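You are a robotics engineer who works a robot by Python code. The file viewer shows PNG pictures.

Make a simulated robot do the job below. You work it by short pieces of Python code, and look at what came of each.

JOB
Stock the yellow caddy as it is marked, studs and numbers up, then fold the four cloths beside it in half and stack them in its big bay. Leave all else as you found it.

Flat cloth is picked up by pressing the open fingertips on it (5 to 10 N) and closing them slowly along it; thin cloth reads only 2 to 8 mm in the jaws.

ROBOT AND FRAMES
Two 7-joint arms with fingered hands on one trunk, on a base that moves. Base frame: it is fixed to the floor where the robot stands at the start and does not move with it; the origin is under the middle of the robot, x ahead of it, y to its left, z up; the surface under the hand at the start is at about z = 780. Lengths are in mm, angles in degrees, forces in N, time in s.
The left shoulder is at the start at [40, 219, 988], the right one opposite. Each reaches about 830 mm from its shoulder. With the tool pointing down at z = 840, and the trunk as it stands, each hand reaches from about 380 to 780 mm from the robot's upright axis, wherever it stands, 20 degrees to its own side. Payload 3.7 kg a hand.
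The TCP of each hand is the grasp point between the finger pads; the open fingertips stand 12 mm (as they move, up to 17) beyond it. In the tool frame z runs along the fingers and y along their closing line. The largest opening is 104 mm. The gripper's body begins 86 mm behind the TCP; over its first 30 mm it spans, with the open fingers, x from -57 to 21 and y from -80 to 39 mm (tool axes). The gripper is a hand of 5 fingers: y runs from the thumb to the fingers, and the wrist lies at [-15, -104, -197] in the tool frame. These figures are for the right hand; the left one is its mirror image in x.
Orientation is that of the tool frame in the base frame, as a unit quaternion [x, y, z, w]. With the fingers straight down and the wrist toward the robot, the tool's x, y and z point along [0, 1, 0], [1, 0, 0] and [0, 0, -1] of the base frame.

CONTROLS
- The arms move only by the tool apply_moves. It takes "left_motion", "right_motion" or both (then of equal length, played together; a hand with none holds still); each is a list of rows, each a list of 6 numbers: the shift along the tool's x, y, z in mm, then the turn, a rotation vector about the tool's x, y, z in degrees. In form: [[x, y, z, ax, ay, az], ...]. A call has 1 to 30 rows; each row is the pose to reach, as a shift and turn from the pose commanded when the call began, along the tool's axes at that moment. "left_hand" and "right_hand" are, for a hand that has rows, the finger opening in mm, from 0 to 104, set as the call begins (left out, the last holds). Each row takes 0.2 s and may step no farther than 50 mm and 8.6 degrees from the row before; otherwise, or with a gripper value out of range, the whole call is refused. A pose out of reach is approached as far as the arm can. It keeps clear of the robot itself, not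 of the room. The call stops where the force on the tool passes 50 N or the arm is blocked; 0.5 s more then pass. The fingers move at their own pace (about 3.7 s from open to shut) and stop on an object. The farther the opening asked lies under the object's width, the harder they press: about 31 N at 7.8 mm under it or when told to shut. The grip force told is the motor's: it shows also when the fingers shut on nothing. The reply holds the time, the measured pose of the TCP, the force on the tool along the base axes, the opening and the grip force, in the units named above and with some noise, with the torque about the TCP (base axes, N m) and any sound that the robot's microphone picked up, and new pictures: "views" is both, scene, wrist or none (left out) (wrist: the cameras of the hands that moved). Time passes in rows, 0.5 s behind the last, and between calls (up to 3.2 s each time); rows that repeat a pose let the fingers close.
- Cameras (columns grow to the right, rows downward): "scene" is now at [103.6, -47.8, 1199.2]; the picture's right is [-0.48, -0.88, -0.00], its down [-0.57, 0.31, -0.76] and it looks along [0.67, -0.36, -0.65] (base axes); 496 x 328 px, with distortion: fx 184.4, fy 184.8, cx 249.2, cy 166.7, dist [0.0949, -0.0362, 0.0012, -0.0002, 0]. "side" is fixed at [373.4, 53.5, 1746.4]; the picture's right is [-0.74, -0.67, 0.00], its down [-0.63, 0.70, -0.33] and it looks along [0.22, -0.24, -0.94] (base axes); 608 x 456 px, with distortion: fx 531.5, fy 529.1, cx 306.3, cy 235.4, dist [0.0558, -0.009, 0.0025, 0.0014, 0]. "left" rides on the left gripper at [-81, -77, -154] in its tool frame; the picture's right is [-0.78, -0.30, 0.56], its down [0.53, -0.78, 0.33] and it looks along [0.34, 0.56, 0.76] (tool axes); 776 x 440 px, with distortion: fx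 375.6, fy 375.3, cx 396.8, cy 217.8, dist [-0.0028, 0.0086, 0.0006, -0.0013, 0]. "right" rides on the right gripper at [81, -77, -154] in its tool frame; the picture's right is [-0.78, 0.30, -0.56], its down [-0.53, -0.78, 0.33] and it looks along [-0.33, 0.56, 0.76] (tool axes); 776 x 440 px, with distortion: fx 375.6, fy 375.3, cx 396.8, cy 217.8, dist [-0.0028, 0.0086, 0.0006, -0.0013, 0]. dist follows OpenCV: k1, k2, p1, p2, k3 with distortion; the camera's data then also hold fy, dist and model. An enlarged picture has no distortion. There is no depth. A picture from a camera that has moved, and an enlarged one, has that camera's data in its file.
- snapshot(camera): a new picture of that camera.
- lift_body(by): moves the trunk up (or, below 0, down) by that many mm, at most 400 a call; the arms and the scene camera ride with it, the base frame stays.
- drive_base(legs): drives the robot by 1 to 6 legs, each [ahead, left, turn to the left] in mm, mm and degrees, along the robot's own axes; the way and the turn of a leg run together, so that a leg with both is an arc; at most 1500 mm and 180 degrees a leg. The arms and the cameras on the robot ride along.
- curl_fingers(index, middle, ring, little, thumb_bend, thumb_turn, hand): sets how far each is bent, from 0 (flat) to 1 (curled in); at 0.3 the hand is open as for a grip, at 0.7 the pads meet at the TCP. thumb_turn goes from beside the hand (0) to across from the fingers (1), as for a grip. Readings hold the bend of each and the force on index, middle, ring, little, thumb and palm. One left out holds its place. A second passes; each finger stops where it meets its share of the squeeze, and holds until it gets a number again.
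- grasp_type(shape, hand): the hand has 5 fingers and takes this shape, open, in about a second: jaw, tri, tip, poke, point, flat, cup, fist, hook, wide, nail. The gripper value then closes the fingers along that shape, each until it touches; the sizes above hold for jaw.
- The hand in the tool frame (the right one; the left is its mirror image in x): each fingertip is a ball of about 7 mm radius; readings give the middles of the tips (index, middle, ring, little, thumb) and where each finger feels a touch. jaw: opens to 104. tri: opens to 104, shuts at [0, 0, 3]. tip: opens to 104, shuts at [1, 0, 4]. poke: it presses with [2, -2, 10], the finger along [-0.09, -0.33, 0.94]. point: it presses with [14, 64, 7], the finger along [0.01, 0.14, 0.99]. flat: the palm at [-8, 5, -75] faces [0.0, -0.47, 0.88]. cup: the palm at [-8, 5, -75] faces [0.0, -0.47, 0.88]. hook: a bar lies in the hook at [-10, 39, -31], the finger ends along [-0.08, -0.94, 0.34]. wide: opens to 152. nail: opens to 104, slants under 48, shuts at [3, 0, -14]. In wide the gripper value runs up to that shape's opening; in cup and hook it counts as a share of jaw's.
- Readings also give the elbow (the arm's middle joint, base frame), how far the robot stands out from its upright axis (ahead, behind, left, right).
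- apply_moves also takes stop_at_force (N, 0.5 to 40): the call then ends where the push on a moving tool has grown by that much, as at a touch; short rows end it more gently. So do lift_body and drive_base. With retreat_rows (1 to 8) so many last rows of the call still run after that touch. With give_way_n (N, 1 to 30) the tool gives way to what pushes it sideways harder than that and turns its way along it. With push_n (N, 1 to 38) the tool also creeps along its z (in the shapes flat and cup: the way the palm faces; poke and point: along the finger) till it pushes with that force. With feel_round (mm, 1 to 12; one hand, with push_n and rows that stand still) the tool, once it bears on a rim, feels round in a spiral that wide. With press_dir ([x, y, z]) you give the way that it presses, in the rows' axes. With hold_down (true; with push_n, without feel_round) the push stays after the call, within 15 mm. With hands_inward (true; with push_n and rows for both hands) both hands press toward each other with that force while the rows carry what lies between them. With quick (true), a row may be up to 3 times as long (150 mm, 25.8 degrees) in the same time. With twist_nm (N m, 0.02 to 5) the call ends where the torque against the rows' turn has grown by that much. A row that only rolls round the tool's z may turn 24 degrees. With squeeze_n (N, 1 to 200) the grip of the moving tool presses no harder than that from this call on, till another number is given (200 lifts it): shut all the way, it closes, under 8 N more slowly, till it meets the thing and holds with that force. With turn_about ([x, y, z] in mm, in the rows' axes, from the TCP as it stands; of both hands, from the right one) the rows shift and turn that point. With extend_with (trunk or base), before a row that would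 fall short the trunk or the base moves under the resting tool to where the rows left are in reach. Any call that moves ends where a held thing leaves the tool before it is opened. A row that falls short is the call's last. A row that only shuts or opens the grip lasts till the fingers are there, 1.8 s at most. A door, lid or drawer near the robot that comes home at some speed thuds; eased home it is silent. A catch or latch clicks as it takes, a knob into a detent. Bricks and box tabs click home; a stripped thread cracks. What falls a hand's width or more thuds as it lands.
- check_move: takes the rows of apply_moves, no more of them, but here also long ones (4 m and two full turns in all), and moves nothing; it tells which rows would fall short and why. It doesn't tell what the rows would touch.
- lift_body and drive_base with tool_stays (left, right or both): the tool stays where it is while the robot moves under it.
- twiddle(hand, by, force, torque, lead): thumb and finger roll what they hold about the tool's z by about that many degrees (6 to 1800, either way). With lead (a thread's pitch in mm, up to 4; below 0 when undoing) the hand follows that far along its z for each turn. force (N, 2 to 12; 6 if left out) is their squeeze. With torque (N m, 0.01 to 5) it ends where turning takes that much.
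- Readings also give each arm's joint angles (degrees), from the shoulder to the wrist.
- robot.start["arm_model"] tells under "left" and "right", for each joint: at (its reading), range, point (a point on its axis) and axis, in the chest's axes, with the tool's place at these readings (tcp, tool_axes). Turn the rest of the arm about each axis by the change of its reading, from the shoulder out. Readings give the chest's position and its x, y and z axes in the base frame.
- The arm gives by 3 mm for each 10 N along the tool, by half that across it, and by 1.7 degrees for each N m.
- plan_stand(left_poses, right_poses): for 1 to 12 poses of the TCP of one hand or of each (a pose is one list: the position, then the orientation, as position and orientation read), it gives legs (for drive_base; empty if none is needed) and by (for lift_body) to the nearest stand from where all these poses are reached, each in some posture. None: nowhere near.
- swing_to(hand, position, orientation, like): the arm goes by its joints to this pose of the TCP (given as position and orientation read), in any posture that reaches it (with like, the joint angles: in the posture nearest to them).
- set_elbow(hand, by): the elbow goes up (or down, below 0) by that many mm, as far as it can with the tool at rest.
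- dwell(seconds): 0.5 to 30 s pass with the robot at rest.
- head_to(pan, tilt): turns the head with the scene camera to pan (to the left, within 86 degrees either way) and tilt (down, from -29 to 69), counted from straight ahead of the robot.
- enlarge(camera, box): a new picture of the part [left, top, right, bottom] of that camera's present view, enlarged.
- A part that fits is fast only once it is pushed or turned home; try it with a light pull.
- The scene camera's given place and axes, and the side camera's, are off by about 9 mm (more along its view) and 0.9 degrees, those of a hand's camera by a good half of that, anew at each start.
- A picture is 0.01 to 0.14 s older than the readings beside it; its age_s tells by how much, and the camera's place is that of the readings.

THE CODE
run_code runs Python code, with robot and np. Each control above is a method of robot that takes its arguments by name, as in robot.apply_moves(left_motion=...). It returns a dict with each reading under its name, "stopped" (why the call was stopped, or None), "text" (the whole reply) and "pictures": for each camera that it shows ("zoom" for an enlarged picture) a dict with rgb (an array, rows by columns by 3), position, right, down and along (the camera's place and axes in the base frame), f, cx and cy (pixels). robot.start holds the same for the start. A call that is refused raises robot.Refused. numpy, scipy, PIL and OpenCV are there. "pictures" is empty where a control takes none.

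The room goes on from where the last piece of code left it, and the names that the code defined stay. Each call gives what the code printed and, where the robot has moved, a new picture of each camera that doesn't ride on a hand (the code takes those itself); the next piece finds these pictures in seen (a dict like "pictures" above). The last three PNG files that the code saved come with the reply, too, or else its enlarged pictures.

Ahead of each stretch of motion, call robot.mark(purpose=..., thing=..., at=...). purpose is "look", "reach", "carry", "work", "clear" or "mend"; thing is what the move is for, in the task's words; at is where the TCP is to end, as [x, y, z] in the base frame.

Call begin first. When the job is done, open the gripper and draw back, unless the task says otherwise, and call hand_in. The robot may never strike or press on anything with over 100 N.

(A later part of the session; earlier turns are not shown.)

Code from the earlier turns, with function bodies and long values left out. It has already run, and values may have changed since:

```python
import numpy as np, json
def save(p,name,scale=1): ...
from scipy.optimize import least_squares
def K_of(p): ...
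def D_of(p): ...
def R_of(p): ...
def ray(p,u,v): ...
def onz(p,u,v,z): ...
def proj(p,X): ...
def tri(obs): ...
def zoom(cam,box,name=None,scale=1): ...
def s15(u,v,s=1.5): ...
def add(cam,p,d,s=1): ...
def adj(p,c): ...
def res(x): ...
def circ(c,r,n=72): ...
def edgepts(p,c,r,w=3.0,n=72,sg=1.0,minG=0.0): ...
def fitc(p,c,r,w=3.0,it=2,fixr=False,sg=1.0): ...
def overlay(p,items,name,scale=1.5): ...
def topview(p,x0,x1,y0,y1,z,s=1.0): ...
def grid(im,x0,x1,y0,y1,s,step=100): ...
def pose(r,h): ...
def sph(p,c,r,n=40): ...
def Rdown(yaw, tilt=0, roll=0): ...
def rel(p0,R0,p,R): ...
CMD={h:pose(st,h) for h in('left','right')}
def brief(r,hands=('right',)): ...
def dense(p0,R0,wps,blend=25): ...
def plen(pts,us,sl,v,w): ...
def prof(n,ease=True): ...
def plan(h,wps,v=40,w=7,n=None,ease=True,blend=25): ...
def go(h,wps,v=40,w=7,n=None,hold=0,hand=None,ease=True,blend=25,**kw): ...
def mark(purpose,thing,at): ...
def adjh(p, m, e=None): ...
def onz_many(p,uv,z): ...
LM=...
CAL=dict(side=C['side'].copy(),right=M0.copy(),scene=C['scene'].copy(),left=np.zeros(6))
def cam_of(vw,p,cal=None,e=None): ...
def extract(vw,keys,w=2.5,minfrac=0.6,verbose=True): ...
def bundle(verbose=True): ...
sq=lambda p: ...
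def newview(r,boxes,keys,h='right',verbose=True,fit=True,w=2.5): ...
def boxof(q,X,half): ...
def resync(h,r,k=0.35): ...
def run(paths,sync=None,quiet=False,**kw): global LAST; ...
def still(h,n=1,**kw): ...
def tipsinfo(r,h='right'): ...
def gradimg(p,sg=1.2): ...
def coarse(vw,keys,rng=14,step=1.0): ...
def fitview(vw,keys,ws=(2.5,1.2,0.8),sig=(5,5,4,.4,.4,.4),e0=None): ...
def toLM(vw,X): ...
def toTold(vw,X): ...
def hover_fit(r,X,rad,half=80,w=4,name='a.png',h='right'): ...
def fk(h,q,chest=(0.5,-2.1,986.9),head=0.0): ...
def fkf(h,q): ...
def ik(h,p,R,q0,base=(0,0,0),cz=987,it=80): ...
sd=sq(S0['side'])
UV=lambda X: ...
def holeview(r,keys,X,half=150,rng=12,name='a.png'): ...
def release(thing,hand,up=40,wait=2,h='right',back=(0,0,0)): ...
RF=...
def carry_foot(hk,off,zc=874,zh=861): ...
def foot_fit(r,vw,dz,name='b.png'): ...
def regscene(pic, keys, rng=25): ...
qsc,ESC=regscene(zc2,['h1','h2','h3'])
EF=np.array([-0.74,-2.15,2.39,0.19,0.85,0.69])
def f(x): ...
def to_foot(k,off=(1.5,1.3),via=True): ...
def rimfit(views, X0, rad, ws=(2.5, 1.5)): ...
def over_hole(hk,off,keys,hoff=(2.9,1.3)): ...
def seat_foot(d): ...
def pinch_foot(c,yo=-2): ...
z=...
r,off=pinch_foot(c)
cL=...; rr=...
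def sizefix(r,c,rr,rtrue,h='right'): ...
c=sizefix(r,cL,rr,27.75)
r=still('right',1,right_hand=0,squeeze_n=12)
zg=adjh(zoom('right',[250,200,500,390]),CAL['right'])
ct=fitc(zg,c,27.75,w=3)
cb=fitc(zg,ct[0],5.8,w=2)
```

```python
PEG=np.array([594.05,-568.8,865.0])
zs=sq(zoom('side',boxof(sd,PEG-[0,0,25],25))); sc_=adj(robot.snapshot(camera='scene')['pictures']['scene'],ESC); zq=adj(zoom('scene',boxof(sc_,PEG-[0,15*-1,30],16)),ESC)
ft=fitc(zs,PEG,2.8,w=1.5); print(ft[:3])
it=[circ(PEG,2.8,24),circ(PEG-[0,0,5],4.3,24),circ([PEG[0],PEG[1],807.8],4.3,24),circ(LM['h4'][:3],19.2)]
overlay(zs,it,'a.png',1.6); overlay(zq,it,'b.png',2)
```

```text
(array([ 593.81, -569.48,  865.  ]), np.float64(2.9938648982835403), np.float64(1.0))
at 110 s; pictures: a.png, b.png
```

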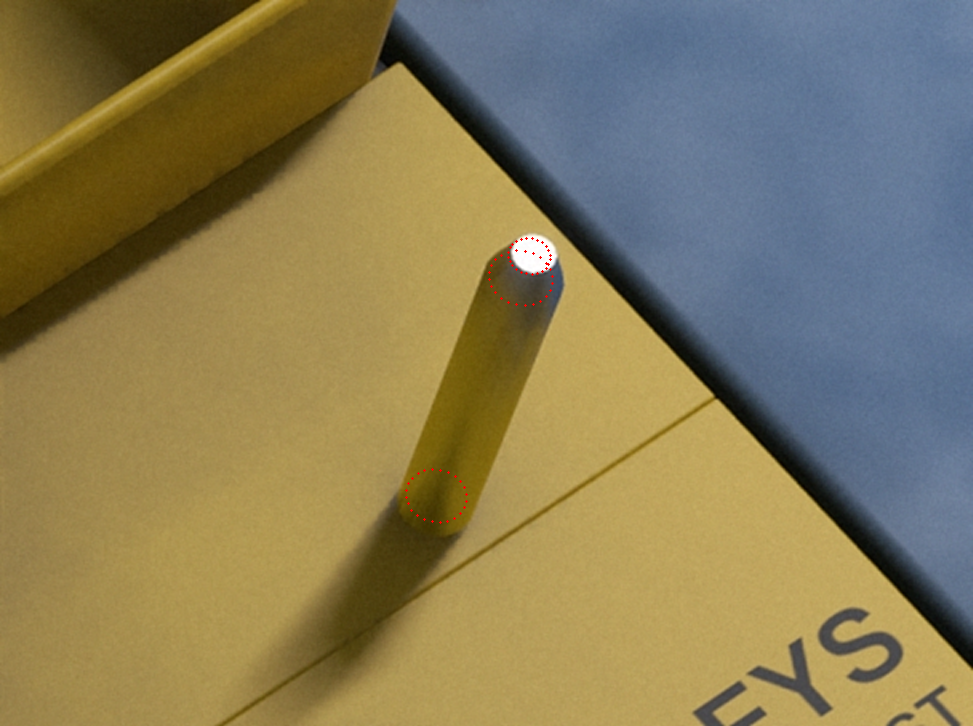

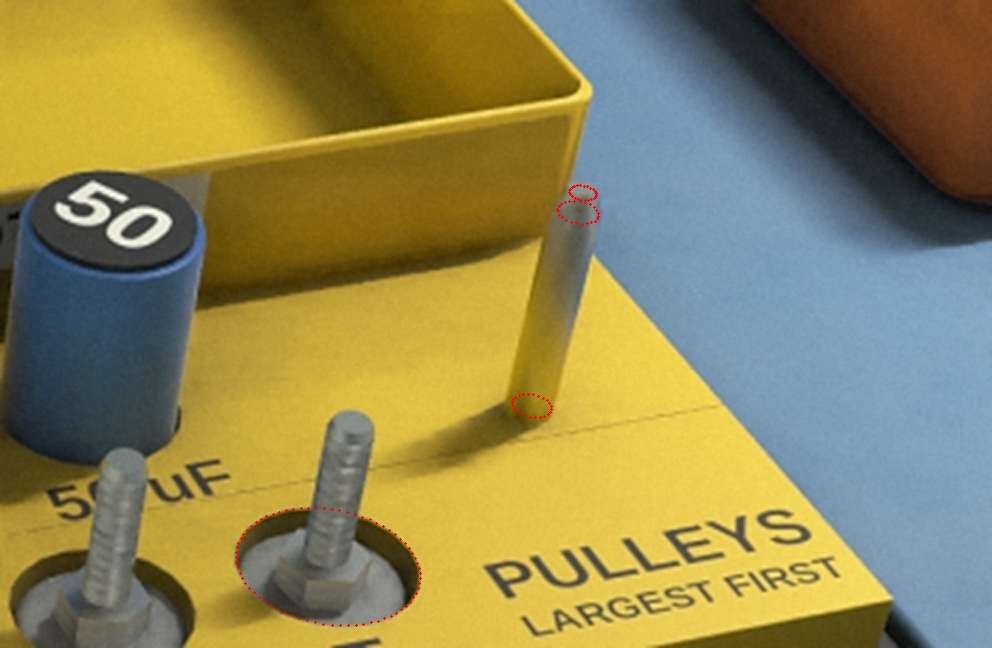

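```python
PEG=np.array([593.2,-568.0,867.5]); RP=Rdown(-55); PT_=PEG+[3.3,0.5,-1]
def carry_pulley(thing,R0,pt):
    p=CMD['right'][0]; mark('carry',thing,[pt[0],pt[1],822])
    r=go('right',[([p[0],p[1],850],R0,25),([p[0]*0.7+pt[0]*0.3,p[1]*0.7+pt[1]*0.3,897],RP,30),([pt[0],pt[1],897],RP,8),([pt[0],pt[1],887],RP)],v=36,views='wrist'); tipsinfo(r); return r
def pegview(r,rad):
    q=adjh(r['pictures']['right'],CAL['right']); p1=pose(r,'right')[0]
    zz=zoom('right',boxof(q,p1-[0,0,35],90)); z=adjh(zz,CAL['right'])
    ct=fitc(z,p1+[0,0,1.4],rad,w=3); cb=fitc(z,ct[0],5.9,w=2); print('pulley',ct[:3],cb[:3])
    overlay(z,[circ(ct[0],ct[1]),circ(cb[0],cb[1]),circ(ct[0]-[0,0,16],rad),circ([PT_[0],PT_[1],806.8],5,24),circ([PT_[0],PT_[1],825],5,24)],'a.png',1.5)
    zs=sq(zoom('side',boxof(sd,PEG,25))); zq=adj(zoom('scene',boxof(sc_,PEG,16)),ESC)
    X=PEG+cb[0]-PT_; it=[circ(X,rad),circ(X-[0,0,16],rad),circ(X,5.9),circ(PEG,3,24),circ([PEG[0],PEG[1],807.8],5,24)]
    overlay(zs,it,'b.png',1.2); overlay(zq,it,'c.png',1.6); return z,cb[0]
r=carry_pulley('largest pulley',RF,PT_); z,cb=pegview(r,27.8)
```

```text
t=112.7 stop=None
 right p=[596.1, -567.1, 886.6] F=[0.2, 0.3, -0.4] M=[-0.04, 0.03, -0.03] w=47.2 gf=12.2 ff=[5.6, 5.3, 0.0, 0.0, 11.3, 0.1]
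 right joints allow a turn about the tool's z of: [40.0, -70.0]
  tips [[8.4, 30.5, 4.4], [-9.6, 31.1, 3.8], [0.1, -32.6, 3.3]]
pulley (array([ 595.8 , -566.02,  888.  ]), np.float64(27.515973889464775), np.float64(0.7377049180327869)) (array([ 595.64, -566.01,  888.  ]), np.float64(5.924919899702729), np.float64(0.9305555555555556))
at 113 s; pictures: scene, side, a.png, b.png, c.png
```

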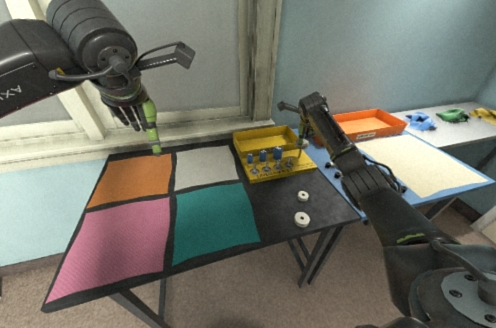

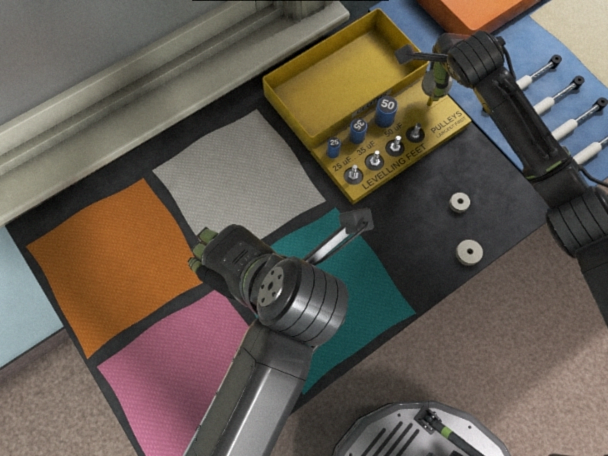

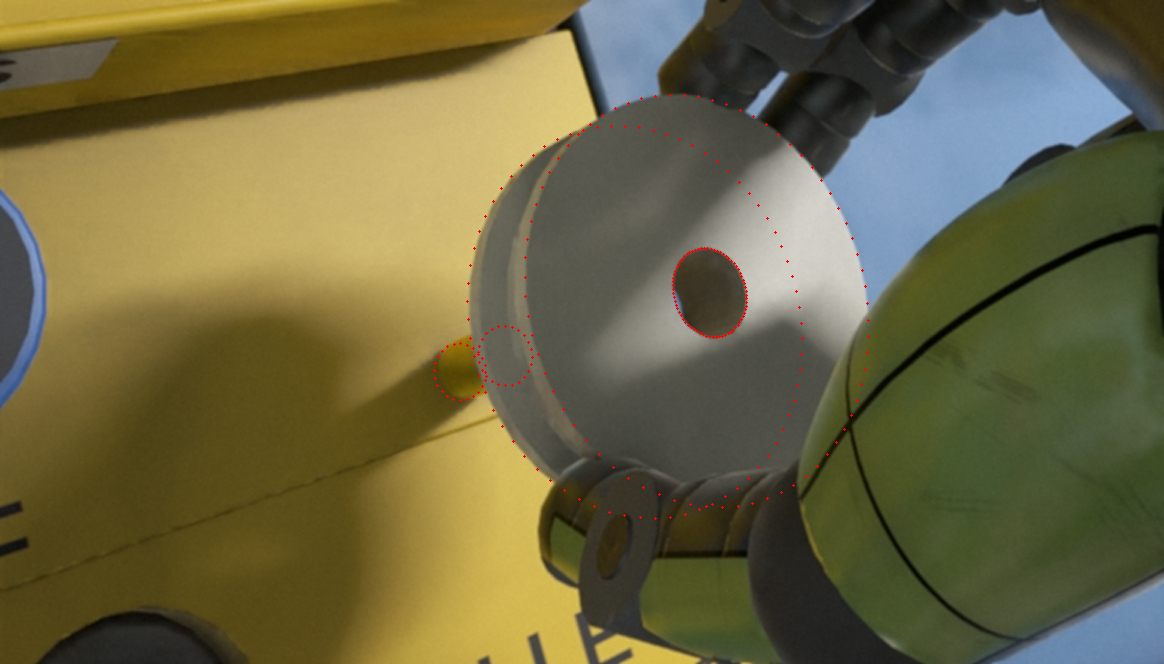

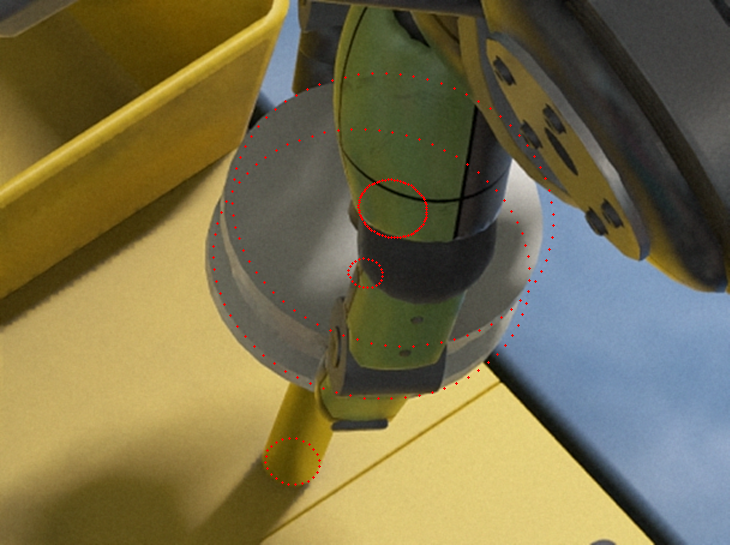

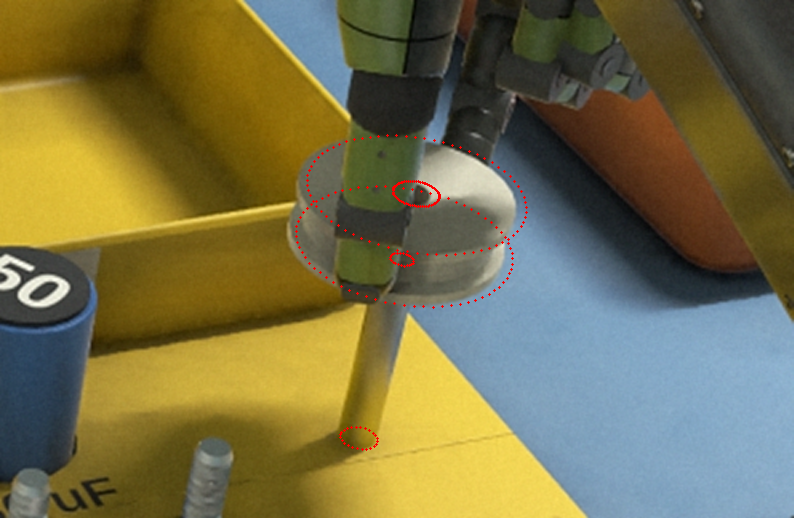

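```python
def pulleyfit(r,rad,X0,prior):
    zs=sq(zoom('side',boxof(sd,PEG,25))); zq0=zoom('scene',boxof(sc_,PEG-[0,-25,25],22))
    q=adjh(r['pictures']['right'],CAL['right']); p1=pose(r,'right')[0]
    vw=dict(cam='right',pics=[zoom('right',boxof(q,PEG+[0,50,-50],130))],e=EF.copy(),r=r)
    LM['pegb']=np.r_[PEG[:2],807.8,5.0]; coarse(vw,['h4','h50'],rng=4); fitview(vw,['h4','h50','h3','pegb'],sig=(2,2,.6,.12,.12,.12),e0=EF,ws=(1.5,1,0.8))
    zq=adj(zq0,ESC); X=np.array(X0,float); Xh=toLM(vw,prior)
    for w in (2.5,1.2):
        arcs=[]
        for qq in (zs,zq):
            d=qq['position'][:2]-X[:2]; d/=np.linalg.norm(d)
            for dz,sg_ in((0,-1),(-16,1)):
                E=edgepts(qq,X+[0,0,dz],rad,w=w,n=90,minG=0.3); uv=[e[0] for e in E if sg_*((e[1][:2]-X[:2])@d)>0.1*rad]
                if len(uv)>4: arcs.append((qq,np.array(uv),dz))
        f=lambda x:np.concatenate([np.linalg.norm(onz_many(qq,uv,x[2]+dz)[0][:,:2]-x[:2],axis=1)-rad for qq,uv,dz in arcs]+[[(x[2]-Xh[2])*0.5]])
        s=least_squares(f,X,loss='cauchy',f_scale=0.3); X=s.x
    print('fixed cams',X-PEG,(np.abs(s.fun)<0.5).mean(),'hand cam',Xh-PEG)
    it=[circ(X,rad),circ(X-[0,0,16],rad),circ(X,5.9),circ([PEG[0],PEG[1],807.8],5,24),circ(LM['h4'][:3],19.2)]
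    overlay(zs,it,'b.png',1.2); overlay(zq,it,'c.png',1.8); overlay(cam_of(vw,vw['pics'][0]),it+[circ(LM['h50'][:3],20.7)],'a.png',1.4); return X-PEG,Xh-PEG
d1,d2=pulleyfit(r,27.8,PEG+[0.5,2.9,21.5],cb)
```

```text
view e [ 0.09  7.84 -2.43 -1.75  0.88  0.07] {'h4': 44, 'h50': 22, 'h3': 19, 'pegb': 37}
fixed cams [ 0.09  4.39 22.1 ] 0.5695364238410596 hand cam [ 0.35  5.17 21.85]
at 113 s; pictures: b.png, c.png, a.png
```

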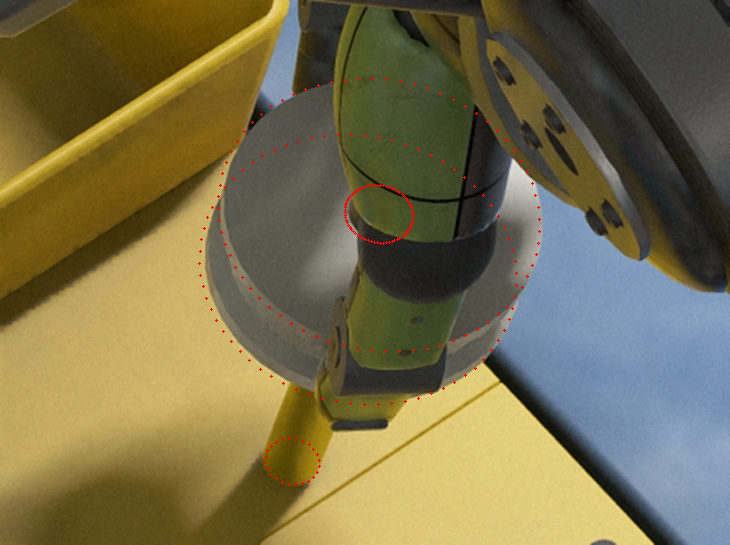

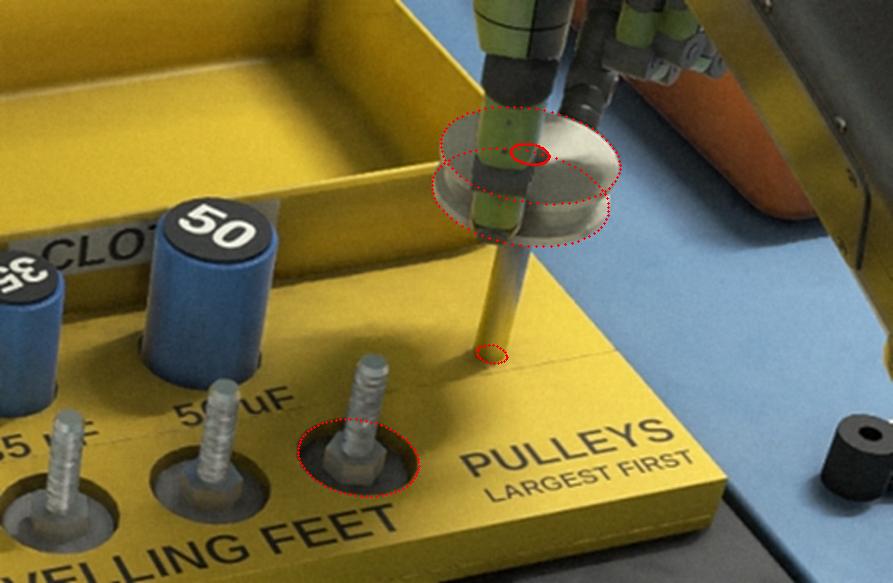

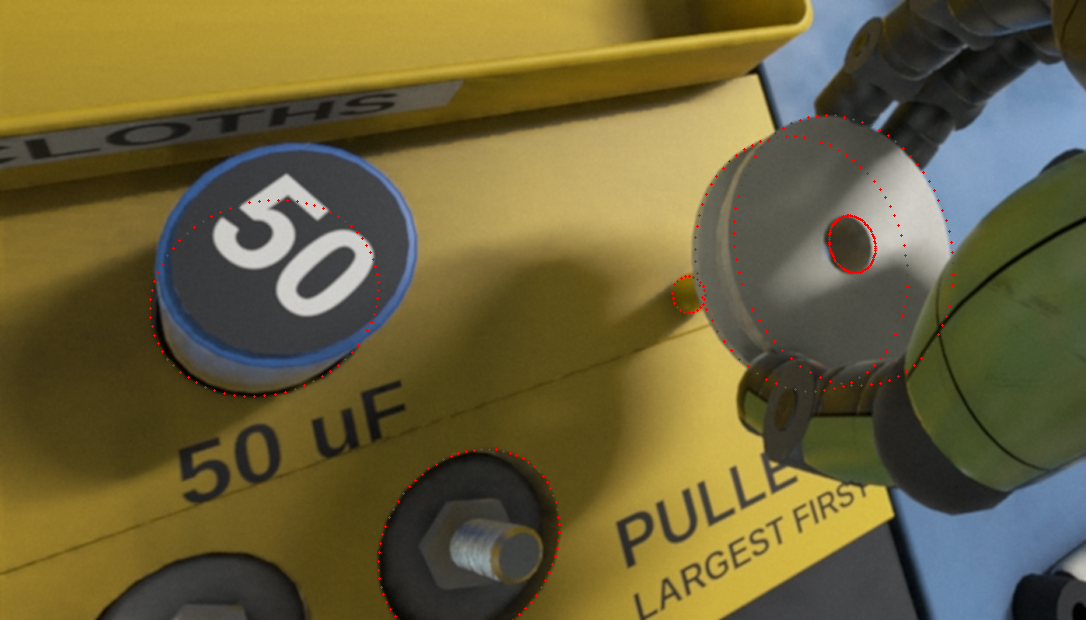

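```python
t=CMD['right'][0]-[0.3,3.3,0]
r=go('right',[([t[0],t[1],884],RP,1.5),([t[0],t[1],817],RP)],v=6,stop_at_force=5,views='wrist'); tipsinfo(r); print(r['right_touch'])
zoom('right',[220,190,500,400],'a.png',1.2);
```

```text
t=116.2 stop=None
 right p=[596.2, -570.9, 820.0] F=[1.0, 0.0, 3.7] M=[0.0, 0.05, -0.02] w=47.2 gf=11.8 ff=[6.1, 6.1, 0.1, 0.0, 11.8, 0.0]
 right joints allow a turn about the tool's z of: [40.0, -70.0]
  tips [[8.4, 30.5, 4.4], [-9.6, 31.1, 3.8], [0.9, -31.7, 3.0]]
[[6.3, 27.2, 3.7], [-8.0, 25.7, 4.1], None, None, [1.2, -26.4, 2.6]]
at 116 s; pictures: scene, side, a.png
```

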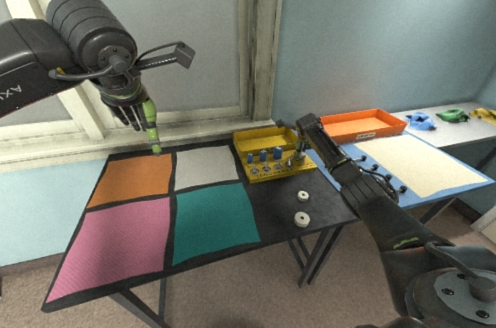

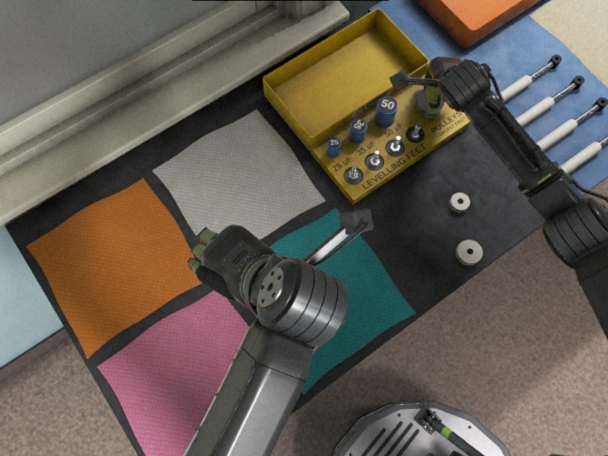

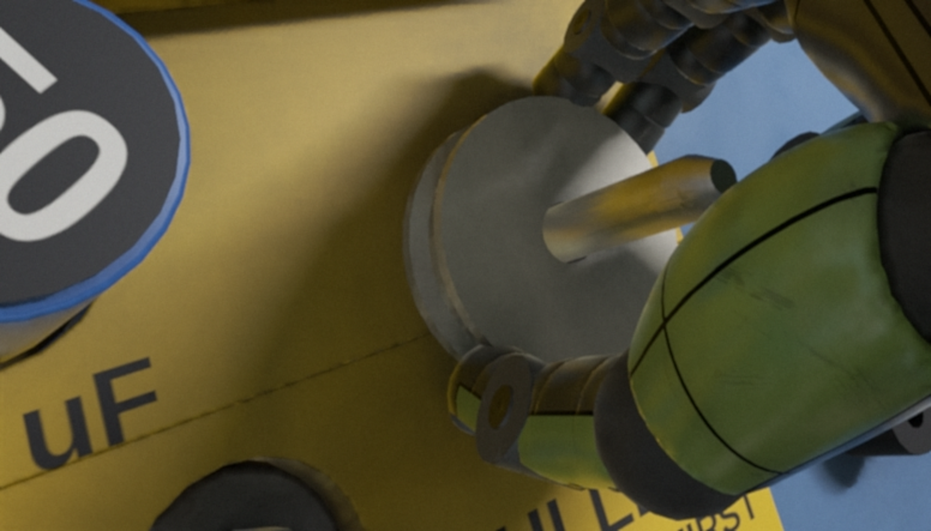

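```python
z=adjh(zoom('right',[220,190,500,400]),CAL['right']); p1=pose(r,'right')[0]
print('peg top',onz(z,*s15(723,173,1.2),865.5),'pulley',fitc(z,p1+[0,0,1.9],27.8,w=3)[:3])
CMD['right']=(p1-[0,0,1],CMD['right'][1])
r=release('largest pulley',68,up=68,wait=4)
RM=Rdown(-20); c=LM['pM'][:3]+[0.3,1.5,-2]; mark('reach','middle pulley',[c[0],c[1],797])
r=go('right',[([c[0]+60,c[1]-45,885],Rdown(-30),50),([c[0],c[1],828],RM)],hand=66,views='wrist'); tipsinfo(r); print(r['right_joint angles'])
cM,rr=hover_fit(r,c,22.8,half=95); c=sizefix(r,cM,rr,22.8); print(c)
```

```text
peg top [ 596.59 -569.86  865.5 ] pulley (array([ 596.64, -569.09,  821.9 ]), np.float64(27.486861852736155), np.float64(0.5862068965517241))
t=119.5 stop=None
 right p=[596.0, -571.4, 884.8] F=[0.3, 0.3, -0.3] M=[-0.04, 0.03, -0.03] w=69.0 gf=0.1 ff=[0.0, 0.0, 0.1, 0.1, 0.0, 0.1]
 right joints allow a turn about the tool's z of: [40.0, -70.0]
t=122.0 stop=None
 right p=[344.1, -371.0, 827.4] F=[0.0, 0.4, 0.4] M=[-0.04, 0.03, -0.03] w=66.7 gf=0.2 ff=[0.0, 0.0, 0.0, 0.0, 0.1, 0.0]
 right joints allow a turn about the tool's z of: [40.0, -240.0]
  tips [[9.5, 40.3, 3.9], [-9.0, 40.5, 3.9], [0.0, -41.0, 2.8]]
[-22.5, 55.6, 16.7, 138.6, 32.6, -83.1, 49.5]
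fit [ 344.54 -371.37  800.09] 22.71 0.94
[ 344.72 -371.77  799.4 ]
at 122 s; pictures: scene, side, a.png
```

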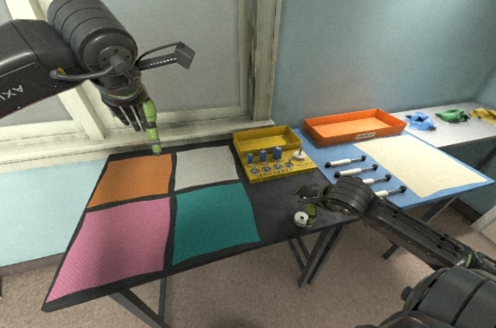

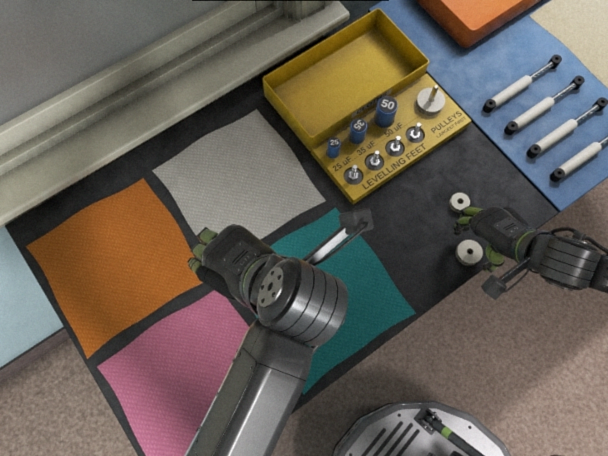

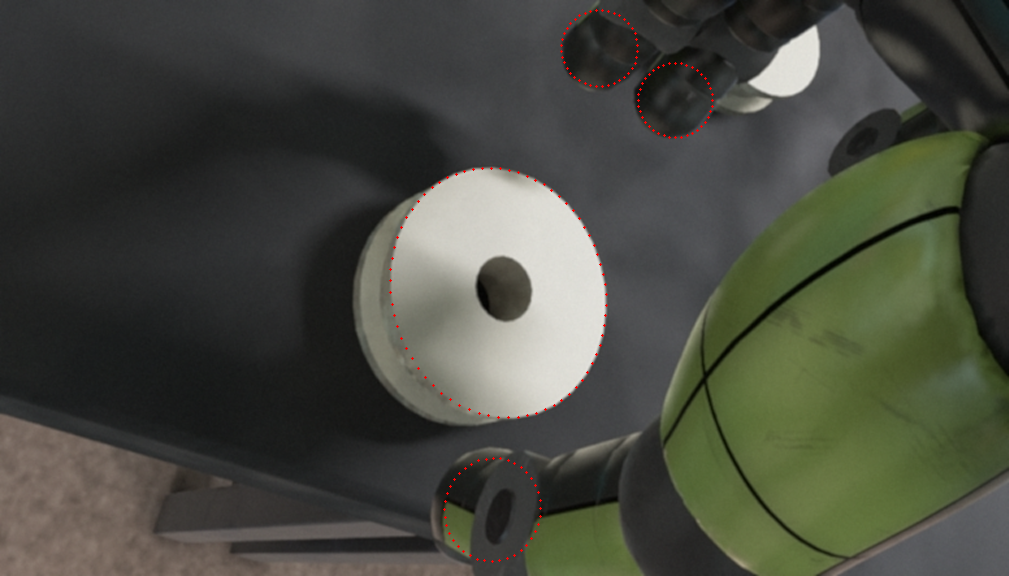

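```python
def grip_pulley(c,R,rad):
    r=go('right',[([c[0],c[1],c[2]-1.8],R)],v=14,quiet=True)
    r=still('right',1,right_hand=0,squeeze_n=12); tipsinfo(r); print(r['right_touch'])
    zg=adjh(zoom('right',[250,200,500,390]),CAL['right'])
    ct=fitc(zg,c,rad,w=3); cb=fitc(zg,ct[0],5.9,w=2); print(ct[:3],cb[:3]); p1,R1=pose(r,'right')
    return r,R1.inv().apply(cb[0]-p1)
PT_=np.array([596.2,-569.7,866.0])
r,ot=grip_pulley(c,RM,22.8); print(ot)
if r['right_grip_width']>30:
    r=carry_pulley('middle pulley',RM,PT_-RP.apply([ot[0],ot[1],0])); z,cb=pegview(r,22.8)
```

```text
t=125.0 stop=None
 right p=[344.5, -371.7, 798.2] F=[0.4, 0.1, 0.2] M=[0.0, 0.06, 0.0] w=38.3 gf=9.4 ff=[4.4, 4.5, 0.0, 0.1, 8.6, 0.0]
 right joints allow a turn about the tool's z of: [40.0, -230.0]
  tips [[8.4, 24.2, 4.3], [-9.0, 24.8, 4.4], [0.1, -29.1, 2.9]]
[[6.5, 19.3, 3.8], [-8.8, 19.8, 4.2], None, None, [-1.4, -23.4, 3.5]]
(array([ 343.35, -371.83,  799.4 ]), np.float64(22.45284948169534), np.float64(0.7647058823529411)) (array([ 342.95, -372.01,  799.4 ]), np.float64(5.941405823499985), np.float64(1.0))
[-0.82 -1.35 -1.2 ]
t=128.5 stop=None
 right p=[597.9, -571.3, 886.2] F=[-0.1, 0.4, -0.3] M=[-0.04, -0.03, -0.01] w=37.6 gf=12.0 ff=[4.9, 6.0, 0.0, 0.0, 11.0, 0.1]
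 right joints allow a turn about the tool's z of: [40.0, -70.0]
  tips [[8.8, 23.7, 3.8], [-8.8, 24.3, 2.9], [0.1, -29.1, 2.9]]
pulley (array([ 596.51, -569.78,  887.6 ]), np.float64(22.45733299733916), np.float64(0.6956521739130435)) (array([ 596.23, -569.8 ,  887.6 ]), np.float64(5.899797223261092), np.float64(1.0))
at 129 s; pictures: scene, side, a.png, b.png, c.png
```

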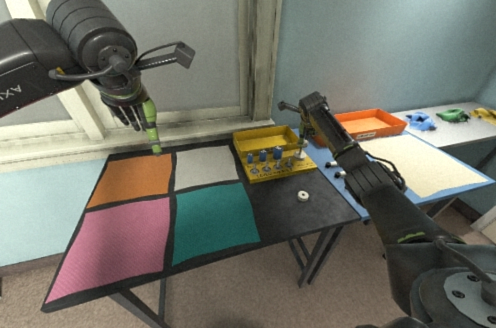

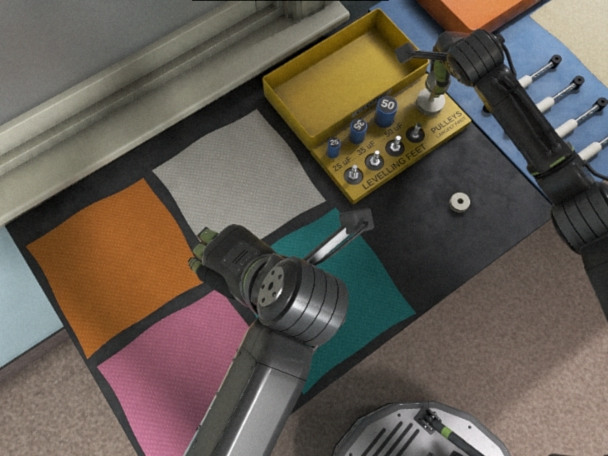

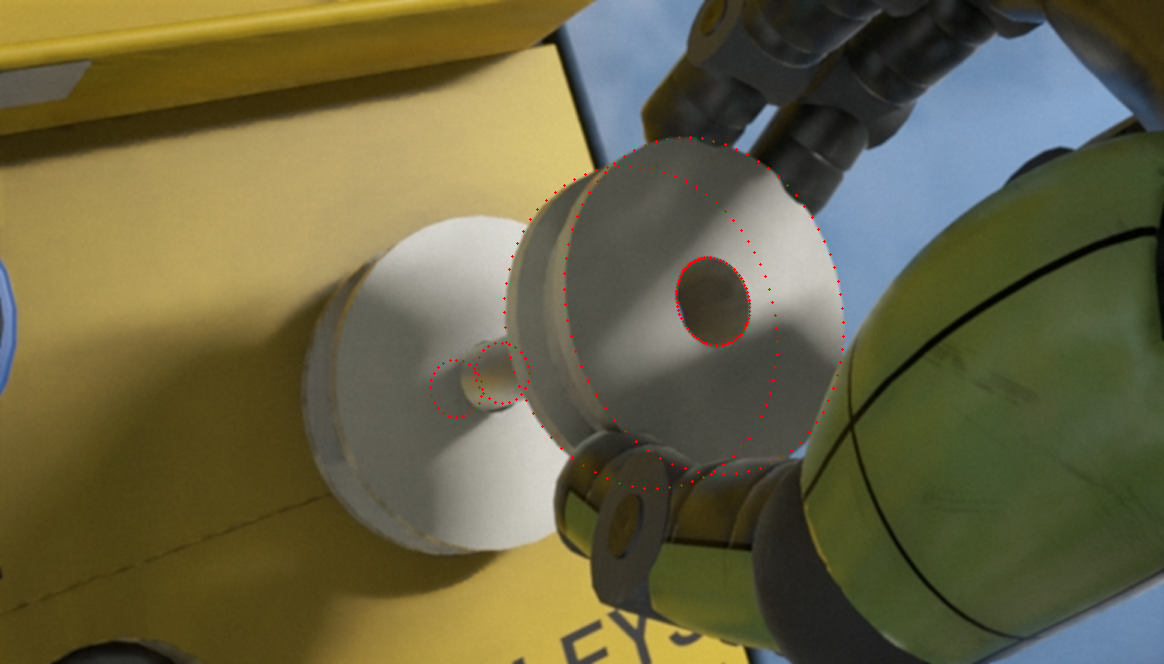

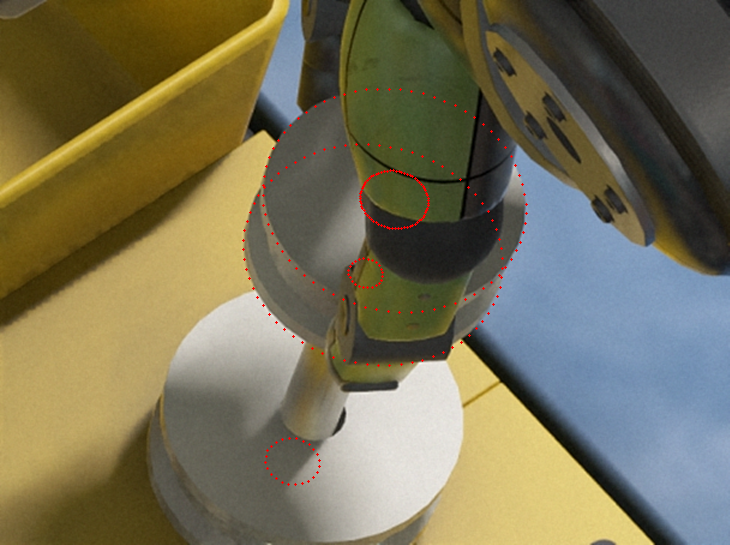

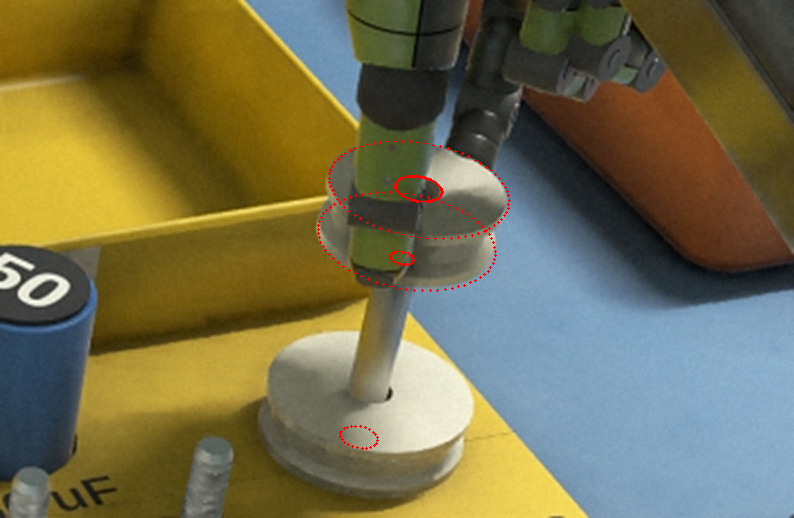

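```python
t=CMD['right'][0]+[0,0.5,0]
r=go('right',[([t[0],t[1],884],RP,1.5),([t[0],t[1],834.5],RP)],v=6,stop_at_force=4); print(r['right_touch'])
if r['right_position'][2]<841:
    CMD['right']=(pose(r,'right')[0],CMD['right'][1])
    r=release('middle pulley',58,up=50,wait=4)
    RS=Rdown(-35); c=LM['pS'][:3]+[1,1.2,-2.5]; mark('reach','smallest pulley',[c[0],c[1],797])
    r=go('right',[([c[0]+50,c[1]-35,882],RS,45),([c[0],c[1],828],RS)],hand=55,views='wrist'); tipsinfo(r)
    cS,rr=hover_fit(r,c,17.9,half=95); c=sizefix(r,cS,rr,17.85); print(c)
```

```text
t=131.4 stop=None
 right p=[597.7, -570.8, 835.5] F=[0.3, 0.3, 1.7] M=[-0.05, -0.03, -0.01] w=37.6 gf=12.0 ff=[4.8, 6.6, 0.1, 0.0, 11.3, 0.0]
 right joints allow a turn about the tool's z of: [40.0, -70.0]
[[6.8, 18.9, 3.3], [-7.8, 20.8, 2.9], None, None, [-1.0, -24.0, 3.2]]
t=134.3 stop=None
 right p=[598.4, -571.2, 884.6] F=[0.0, 0.2, -0.3] M=[-0.04, -0.02, -0.02] w=56.8 gf=0.1 ff=[0.0, 0.0, 0.0, 0.0, 0.0, 0.0]
 right joints allow a turn about the tool's z of: [40.0, -70.0]
t=136.4 stop=None
 right p=[417.8, -440.0, 828.7] F=[-0.2, 0.4, 0.0] M=[-0.05, -0.02, -0.02] w=56.1 gf=0.0 ff=[0.1, 0.0, 0.0, 0.0, 0.1, 0.1]
 right joints allow a turn about the tool's z of: [110.0, -220.0]
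  tips [[8.6, 35.0, 4.3], [-8.6, 35.4, 3.9], [0.3, -35.6, 2.5]]
fit [ 419.61 -442.21  799.46] 17.95 1.0
[ 419.49 -441.56  800.51]
at 136 s; pictures: scene, side, a.png
```

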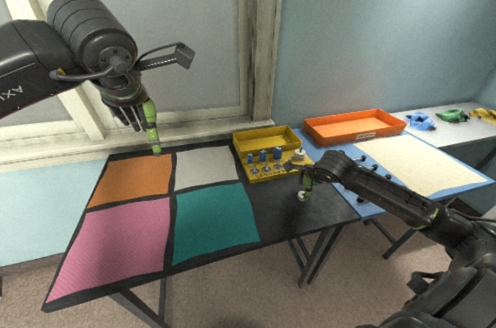

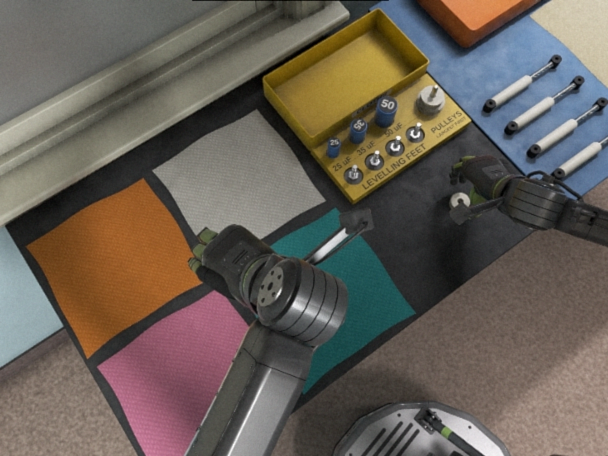

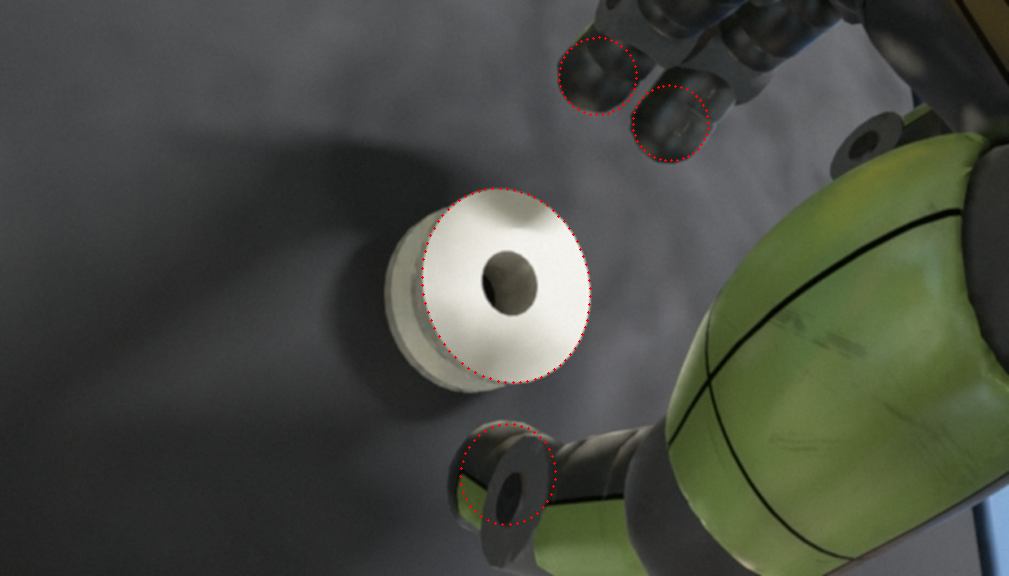

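```python
c=np.array([419.6,-442.2,799.3])
r,ot=grip_pulley(c,RS,17.85); print(ot)
PT_=np.array([596.2,-569.3,866.0])
if r['right_grip_width']>20:
    r=carry_pulley('smallest pulley',RS,PT_-RP.apply([ot[0],ot[1],0])); z,cb=pegview(r,17.85)
```

```text
t=139.6 stop=None
 right p=[419.2, -442.9, 797.3] F=[0.2, 0.3, 0.1] M=[-0.02, 0.04, -0.02] w=30.0 gf=9.4 ff=[4.5, 3.7, 0.1, 0.1, 7.9, 0.0]
 right joints allow a turn about the tool's z of: [110.0, -220.0]
  tips [[9.5, 19.1, 4.4], [-9.2, 20.5, 3.3], [-0.4, -24.3, 3.0]]
[[7.2, 15.2, 3.9], [-8.3, 15.8, 3.6], None, None, [-1.4, -18.5, 2.6]]
(array([ 418.75, -442.74,  799.3 ]), np.float64(17.91575461057389), np.float64(0.8656716417910447)) (array([ 418.7 , -442.74,  799.3 ]), np.float64(5.977071561024453), np.float64(1.0))
[-0.15 -0.5  -2.  ]
t=142.3 stop=None
 right p=[596.3, -569.6, 886.3] F=[-0.1, 0.4, -0.1] M=[-0.04, -0.01, -0.01] w=28.4 gf=11.4 ff=[5.9, 5.7, 0.1, 0.0, 10.9, 0.0]
 right joints allow a turn about the tool's z of: [40.0, -70.0]
  tips [[9.1, 19.0, 3.6], [-8.0, 19.6, 2.6], [-0.4, -24.3, 3.0]]
pulley (array([ 595.97, -568.7 ,  887.7 ]), np.float64(18.032200849745916), np.float64(0.8805970149253731)) (array([ 595.92, -568.76,  887.7 ]), np.float64(5.9902568584647105), np.float64(0.9305555555555556))
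at 142 s; pictures: scene, side, a.png, b.png, c.png
```

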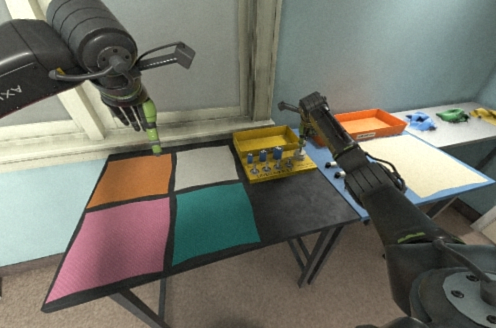

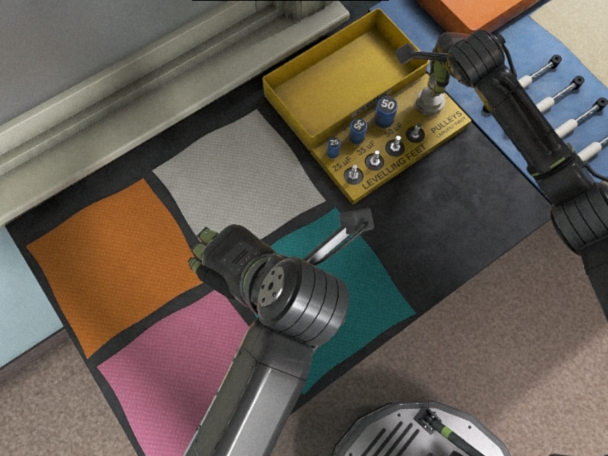

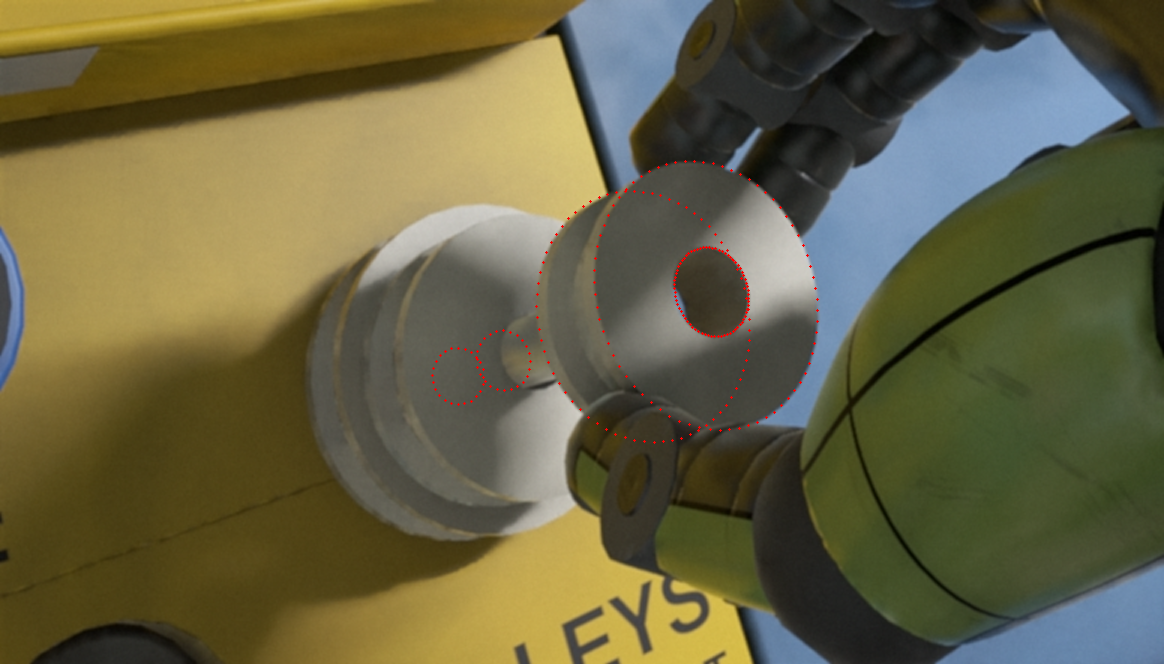

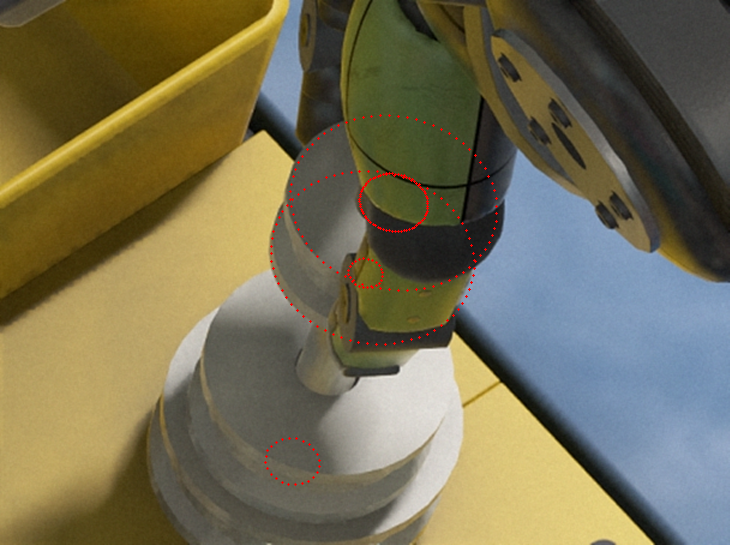

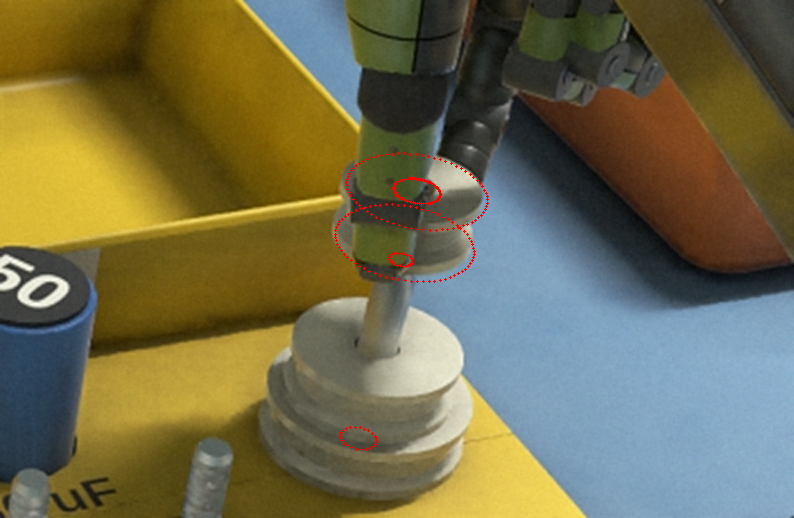

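```python
t=CMD['right'][0]+[-0.2,-0.7,0]
r=go('right',[([t[0],t[1],884],RP,1.5),([t[0],t[1],850.5],RP)],v=6,stop_at_force=4); print(r['right_touch'])
if r['right_position'][2]<857:
    CMD['right']=(pose(r,'right')[0],CMD['right'][1])
    r=release('smallest pulley',48,up=60,wait=4)
zoom('scene',[235,135,315,190],'a.png',2); zoom('side',[300,60,480,210],'b.png',1.5);
```

```text
t=144.4 stop=None
 right p=[597.1, -570.8, 850.7] F=[-0.1, 0.2, 0.8] M=[-0.05, 0.03, -0.05] w=28.4 gf=11.6 ff=[5.9, 5.7, 0.0, 0.0, 10.7, 0.0]
 right joints allow a turn about the tool's z of: [40.0, -70.0]
[[6.7, 14.7, 4.0], [-7.9, 15.9, 3.1], None, None, [-1.3, -18.3, 2.3]]
t=147.6 stop=None
 right p=[596.4, -570.7, 911.2] F=[0.0, 0.5, -0.1] M=[-0.06, 0.0, -0.03] w=48.2 gf=0.1 ff=[0.1, 0.1, 0.0, 0.0, 0.0, 0.1]
 right joints allow a turn about the tool's z of: [40.0, -70.0]
at 148 s; pictures: scene, side, a.png, b.png
```

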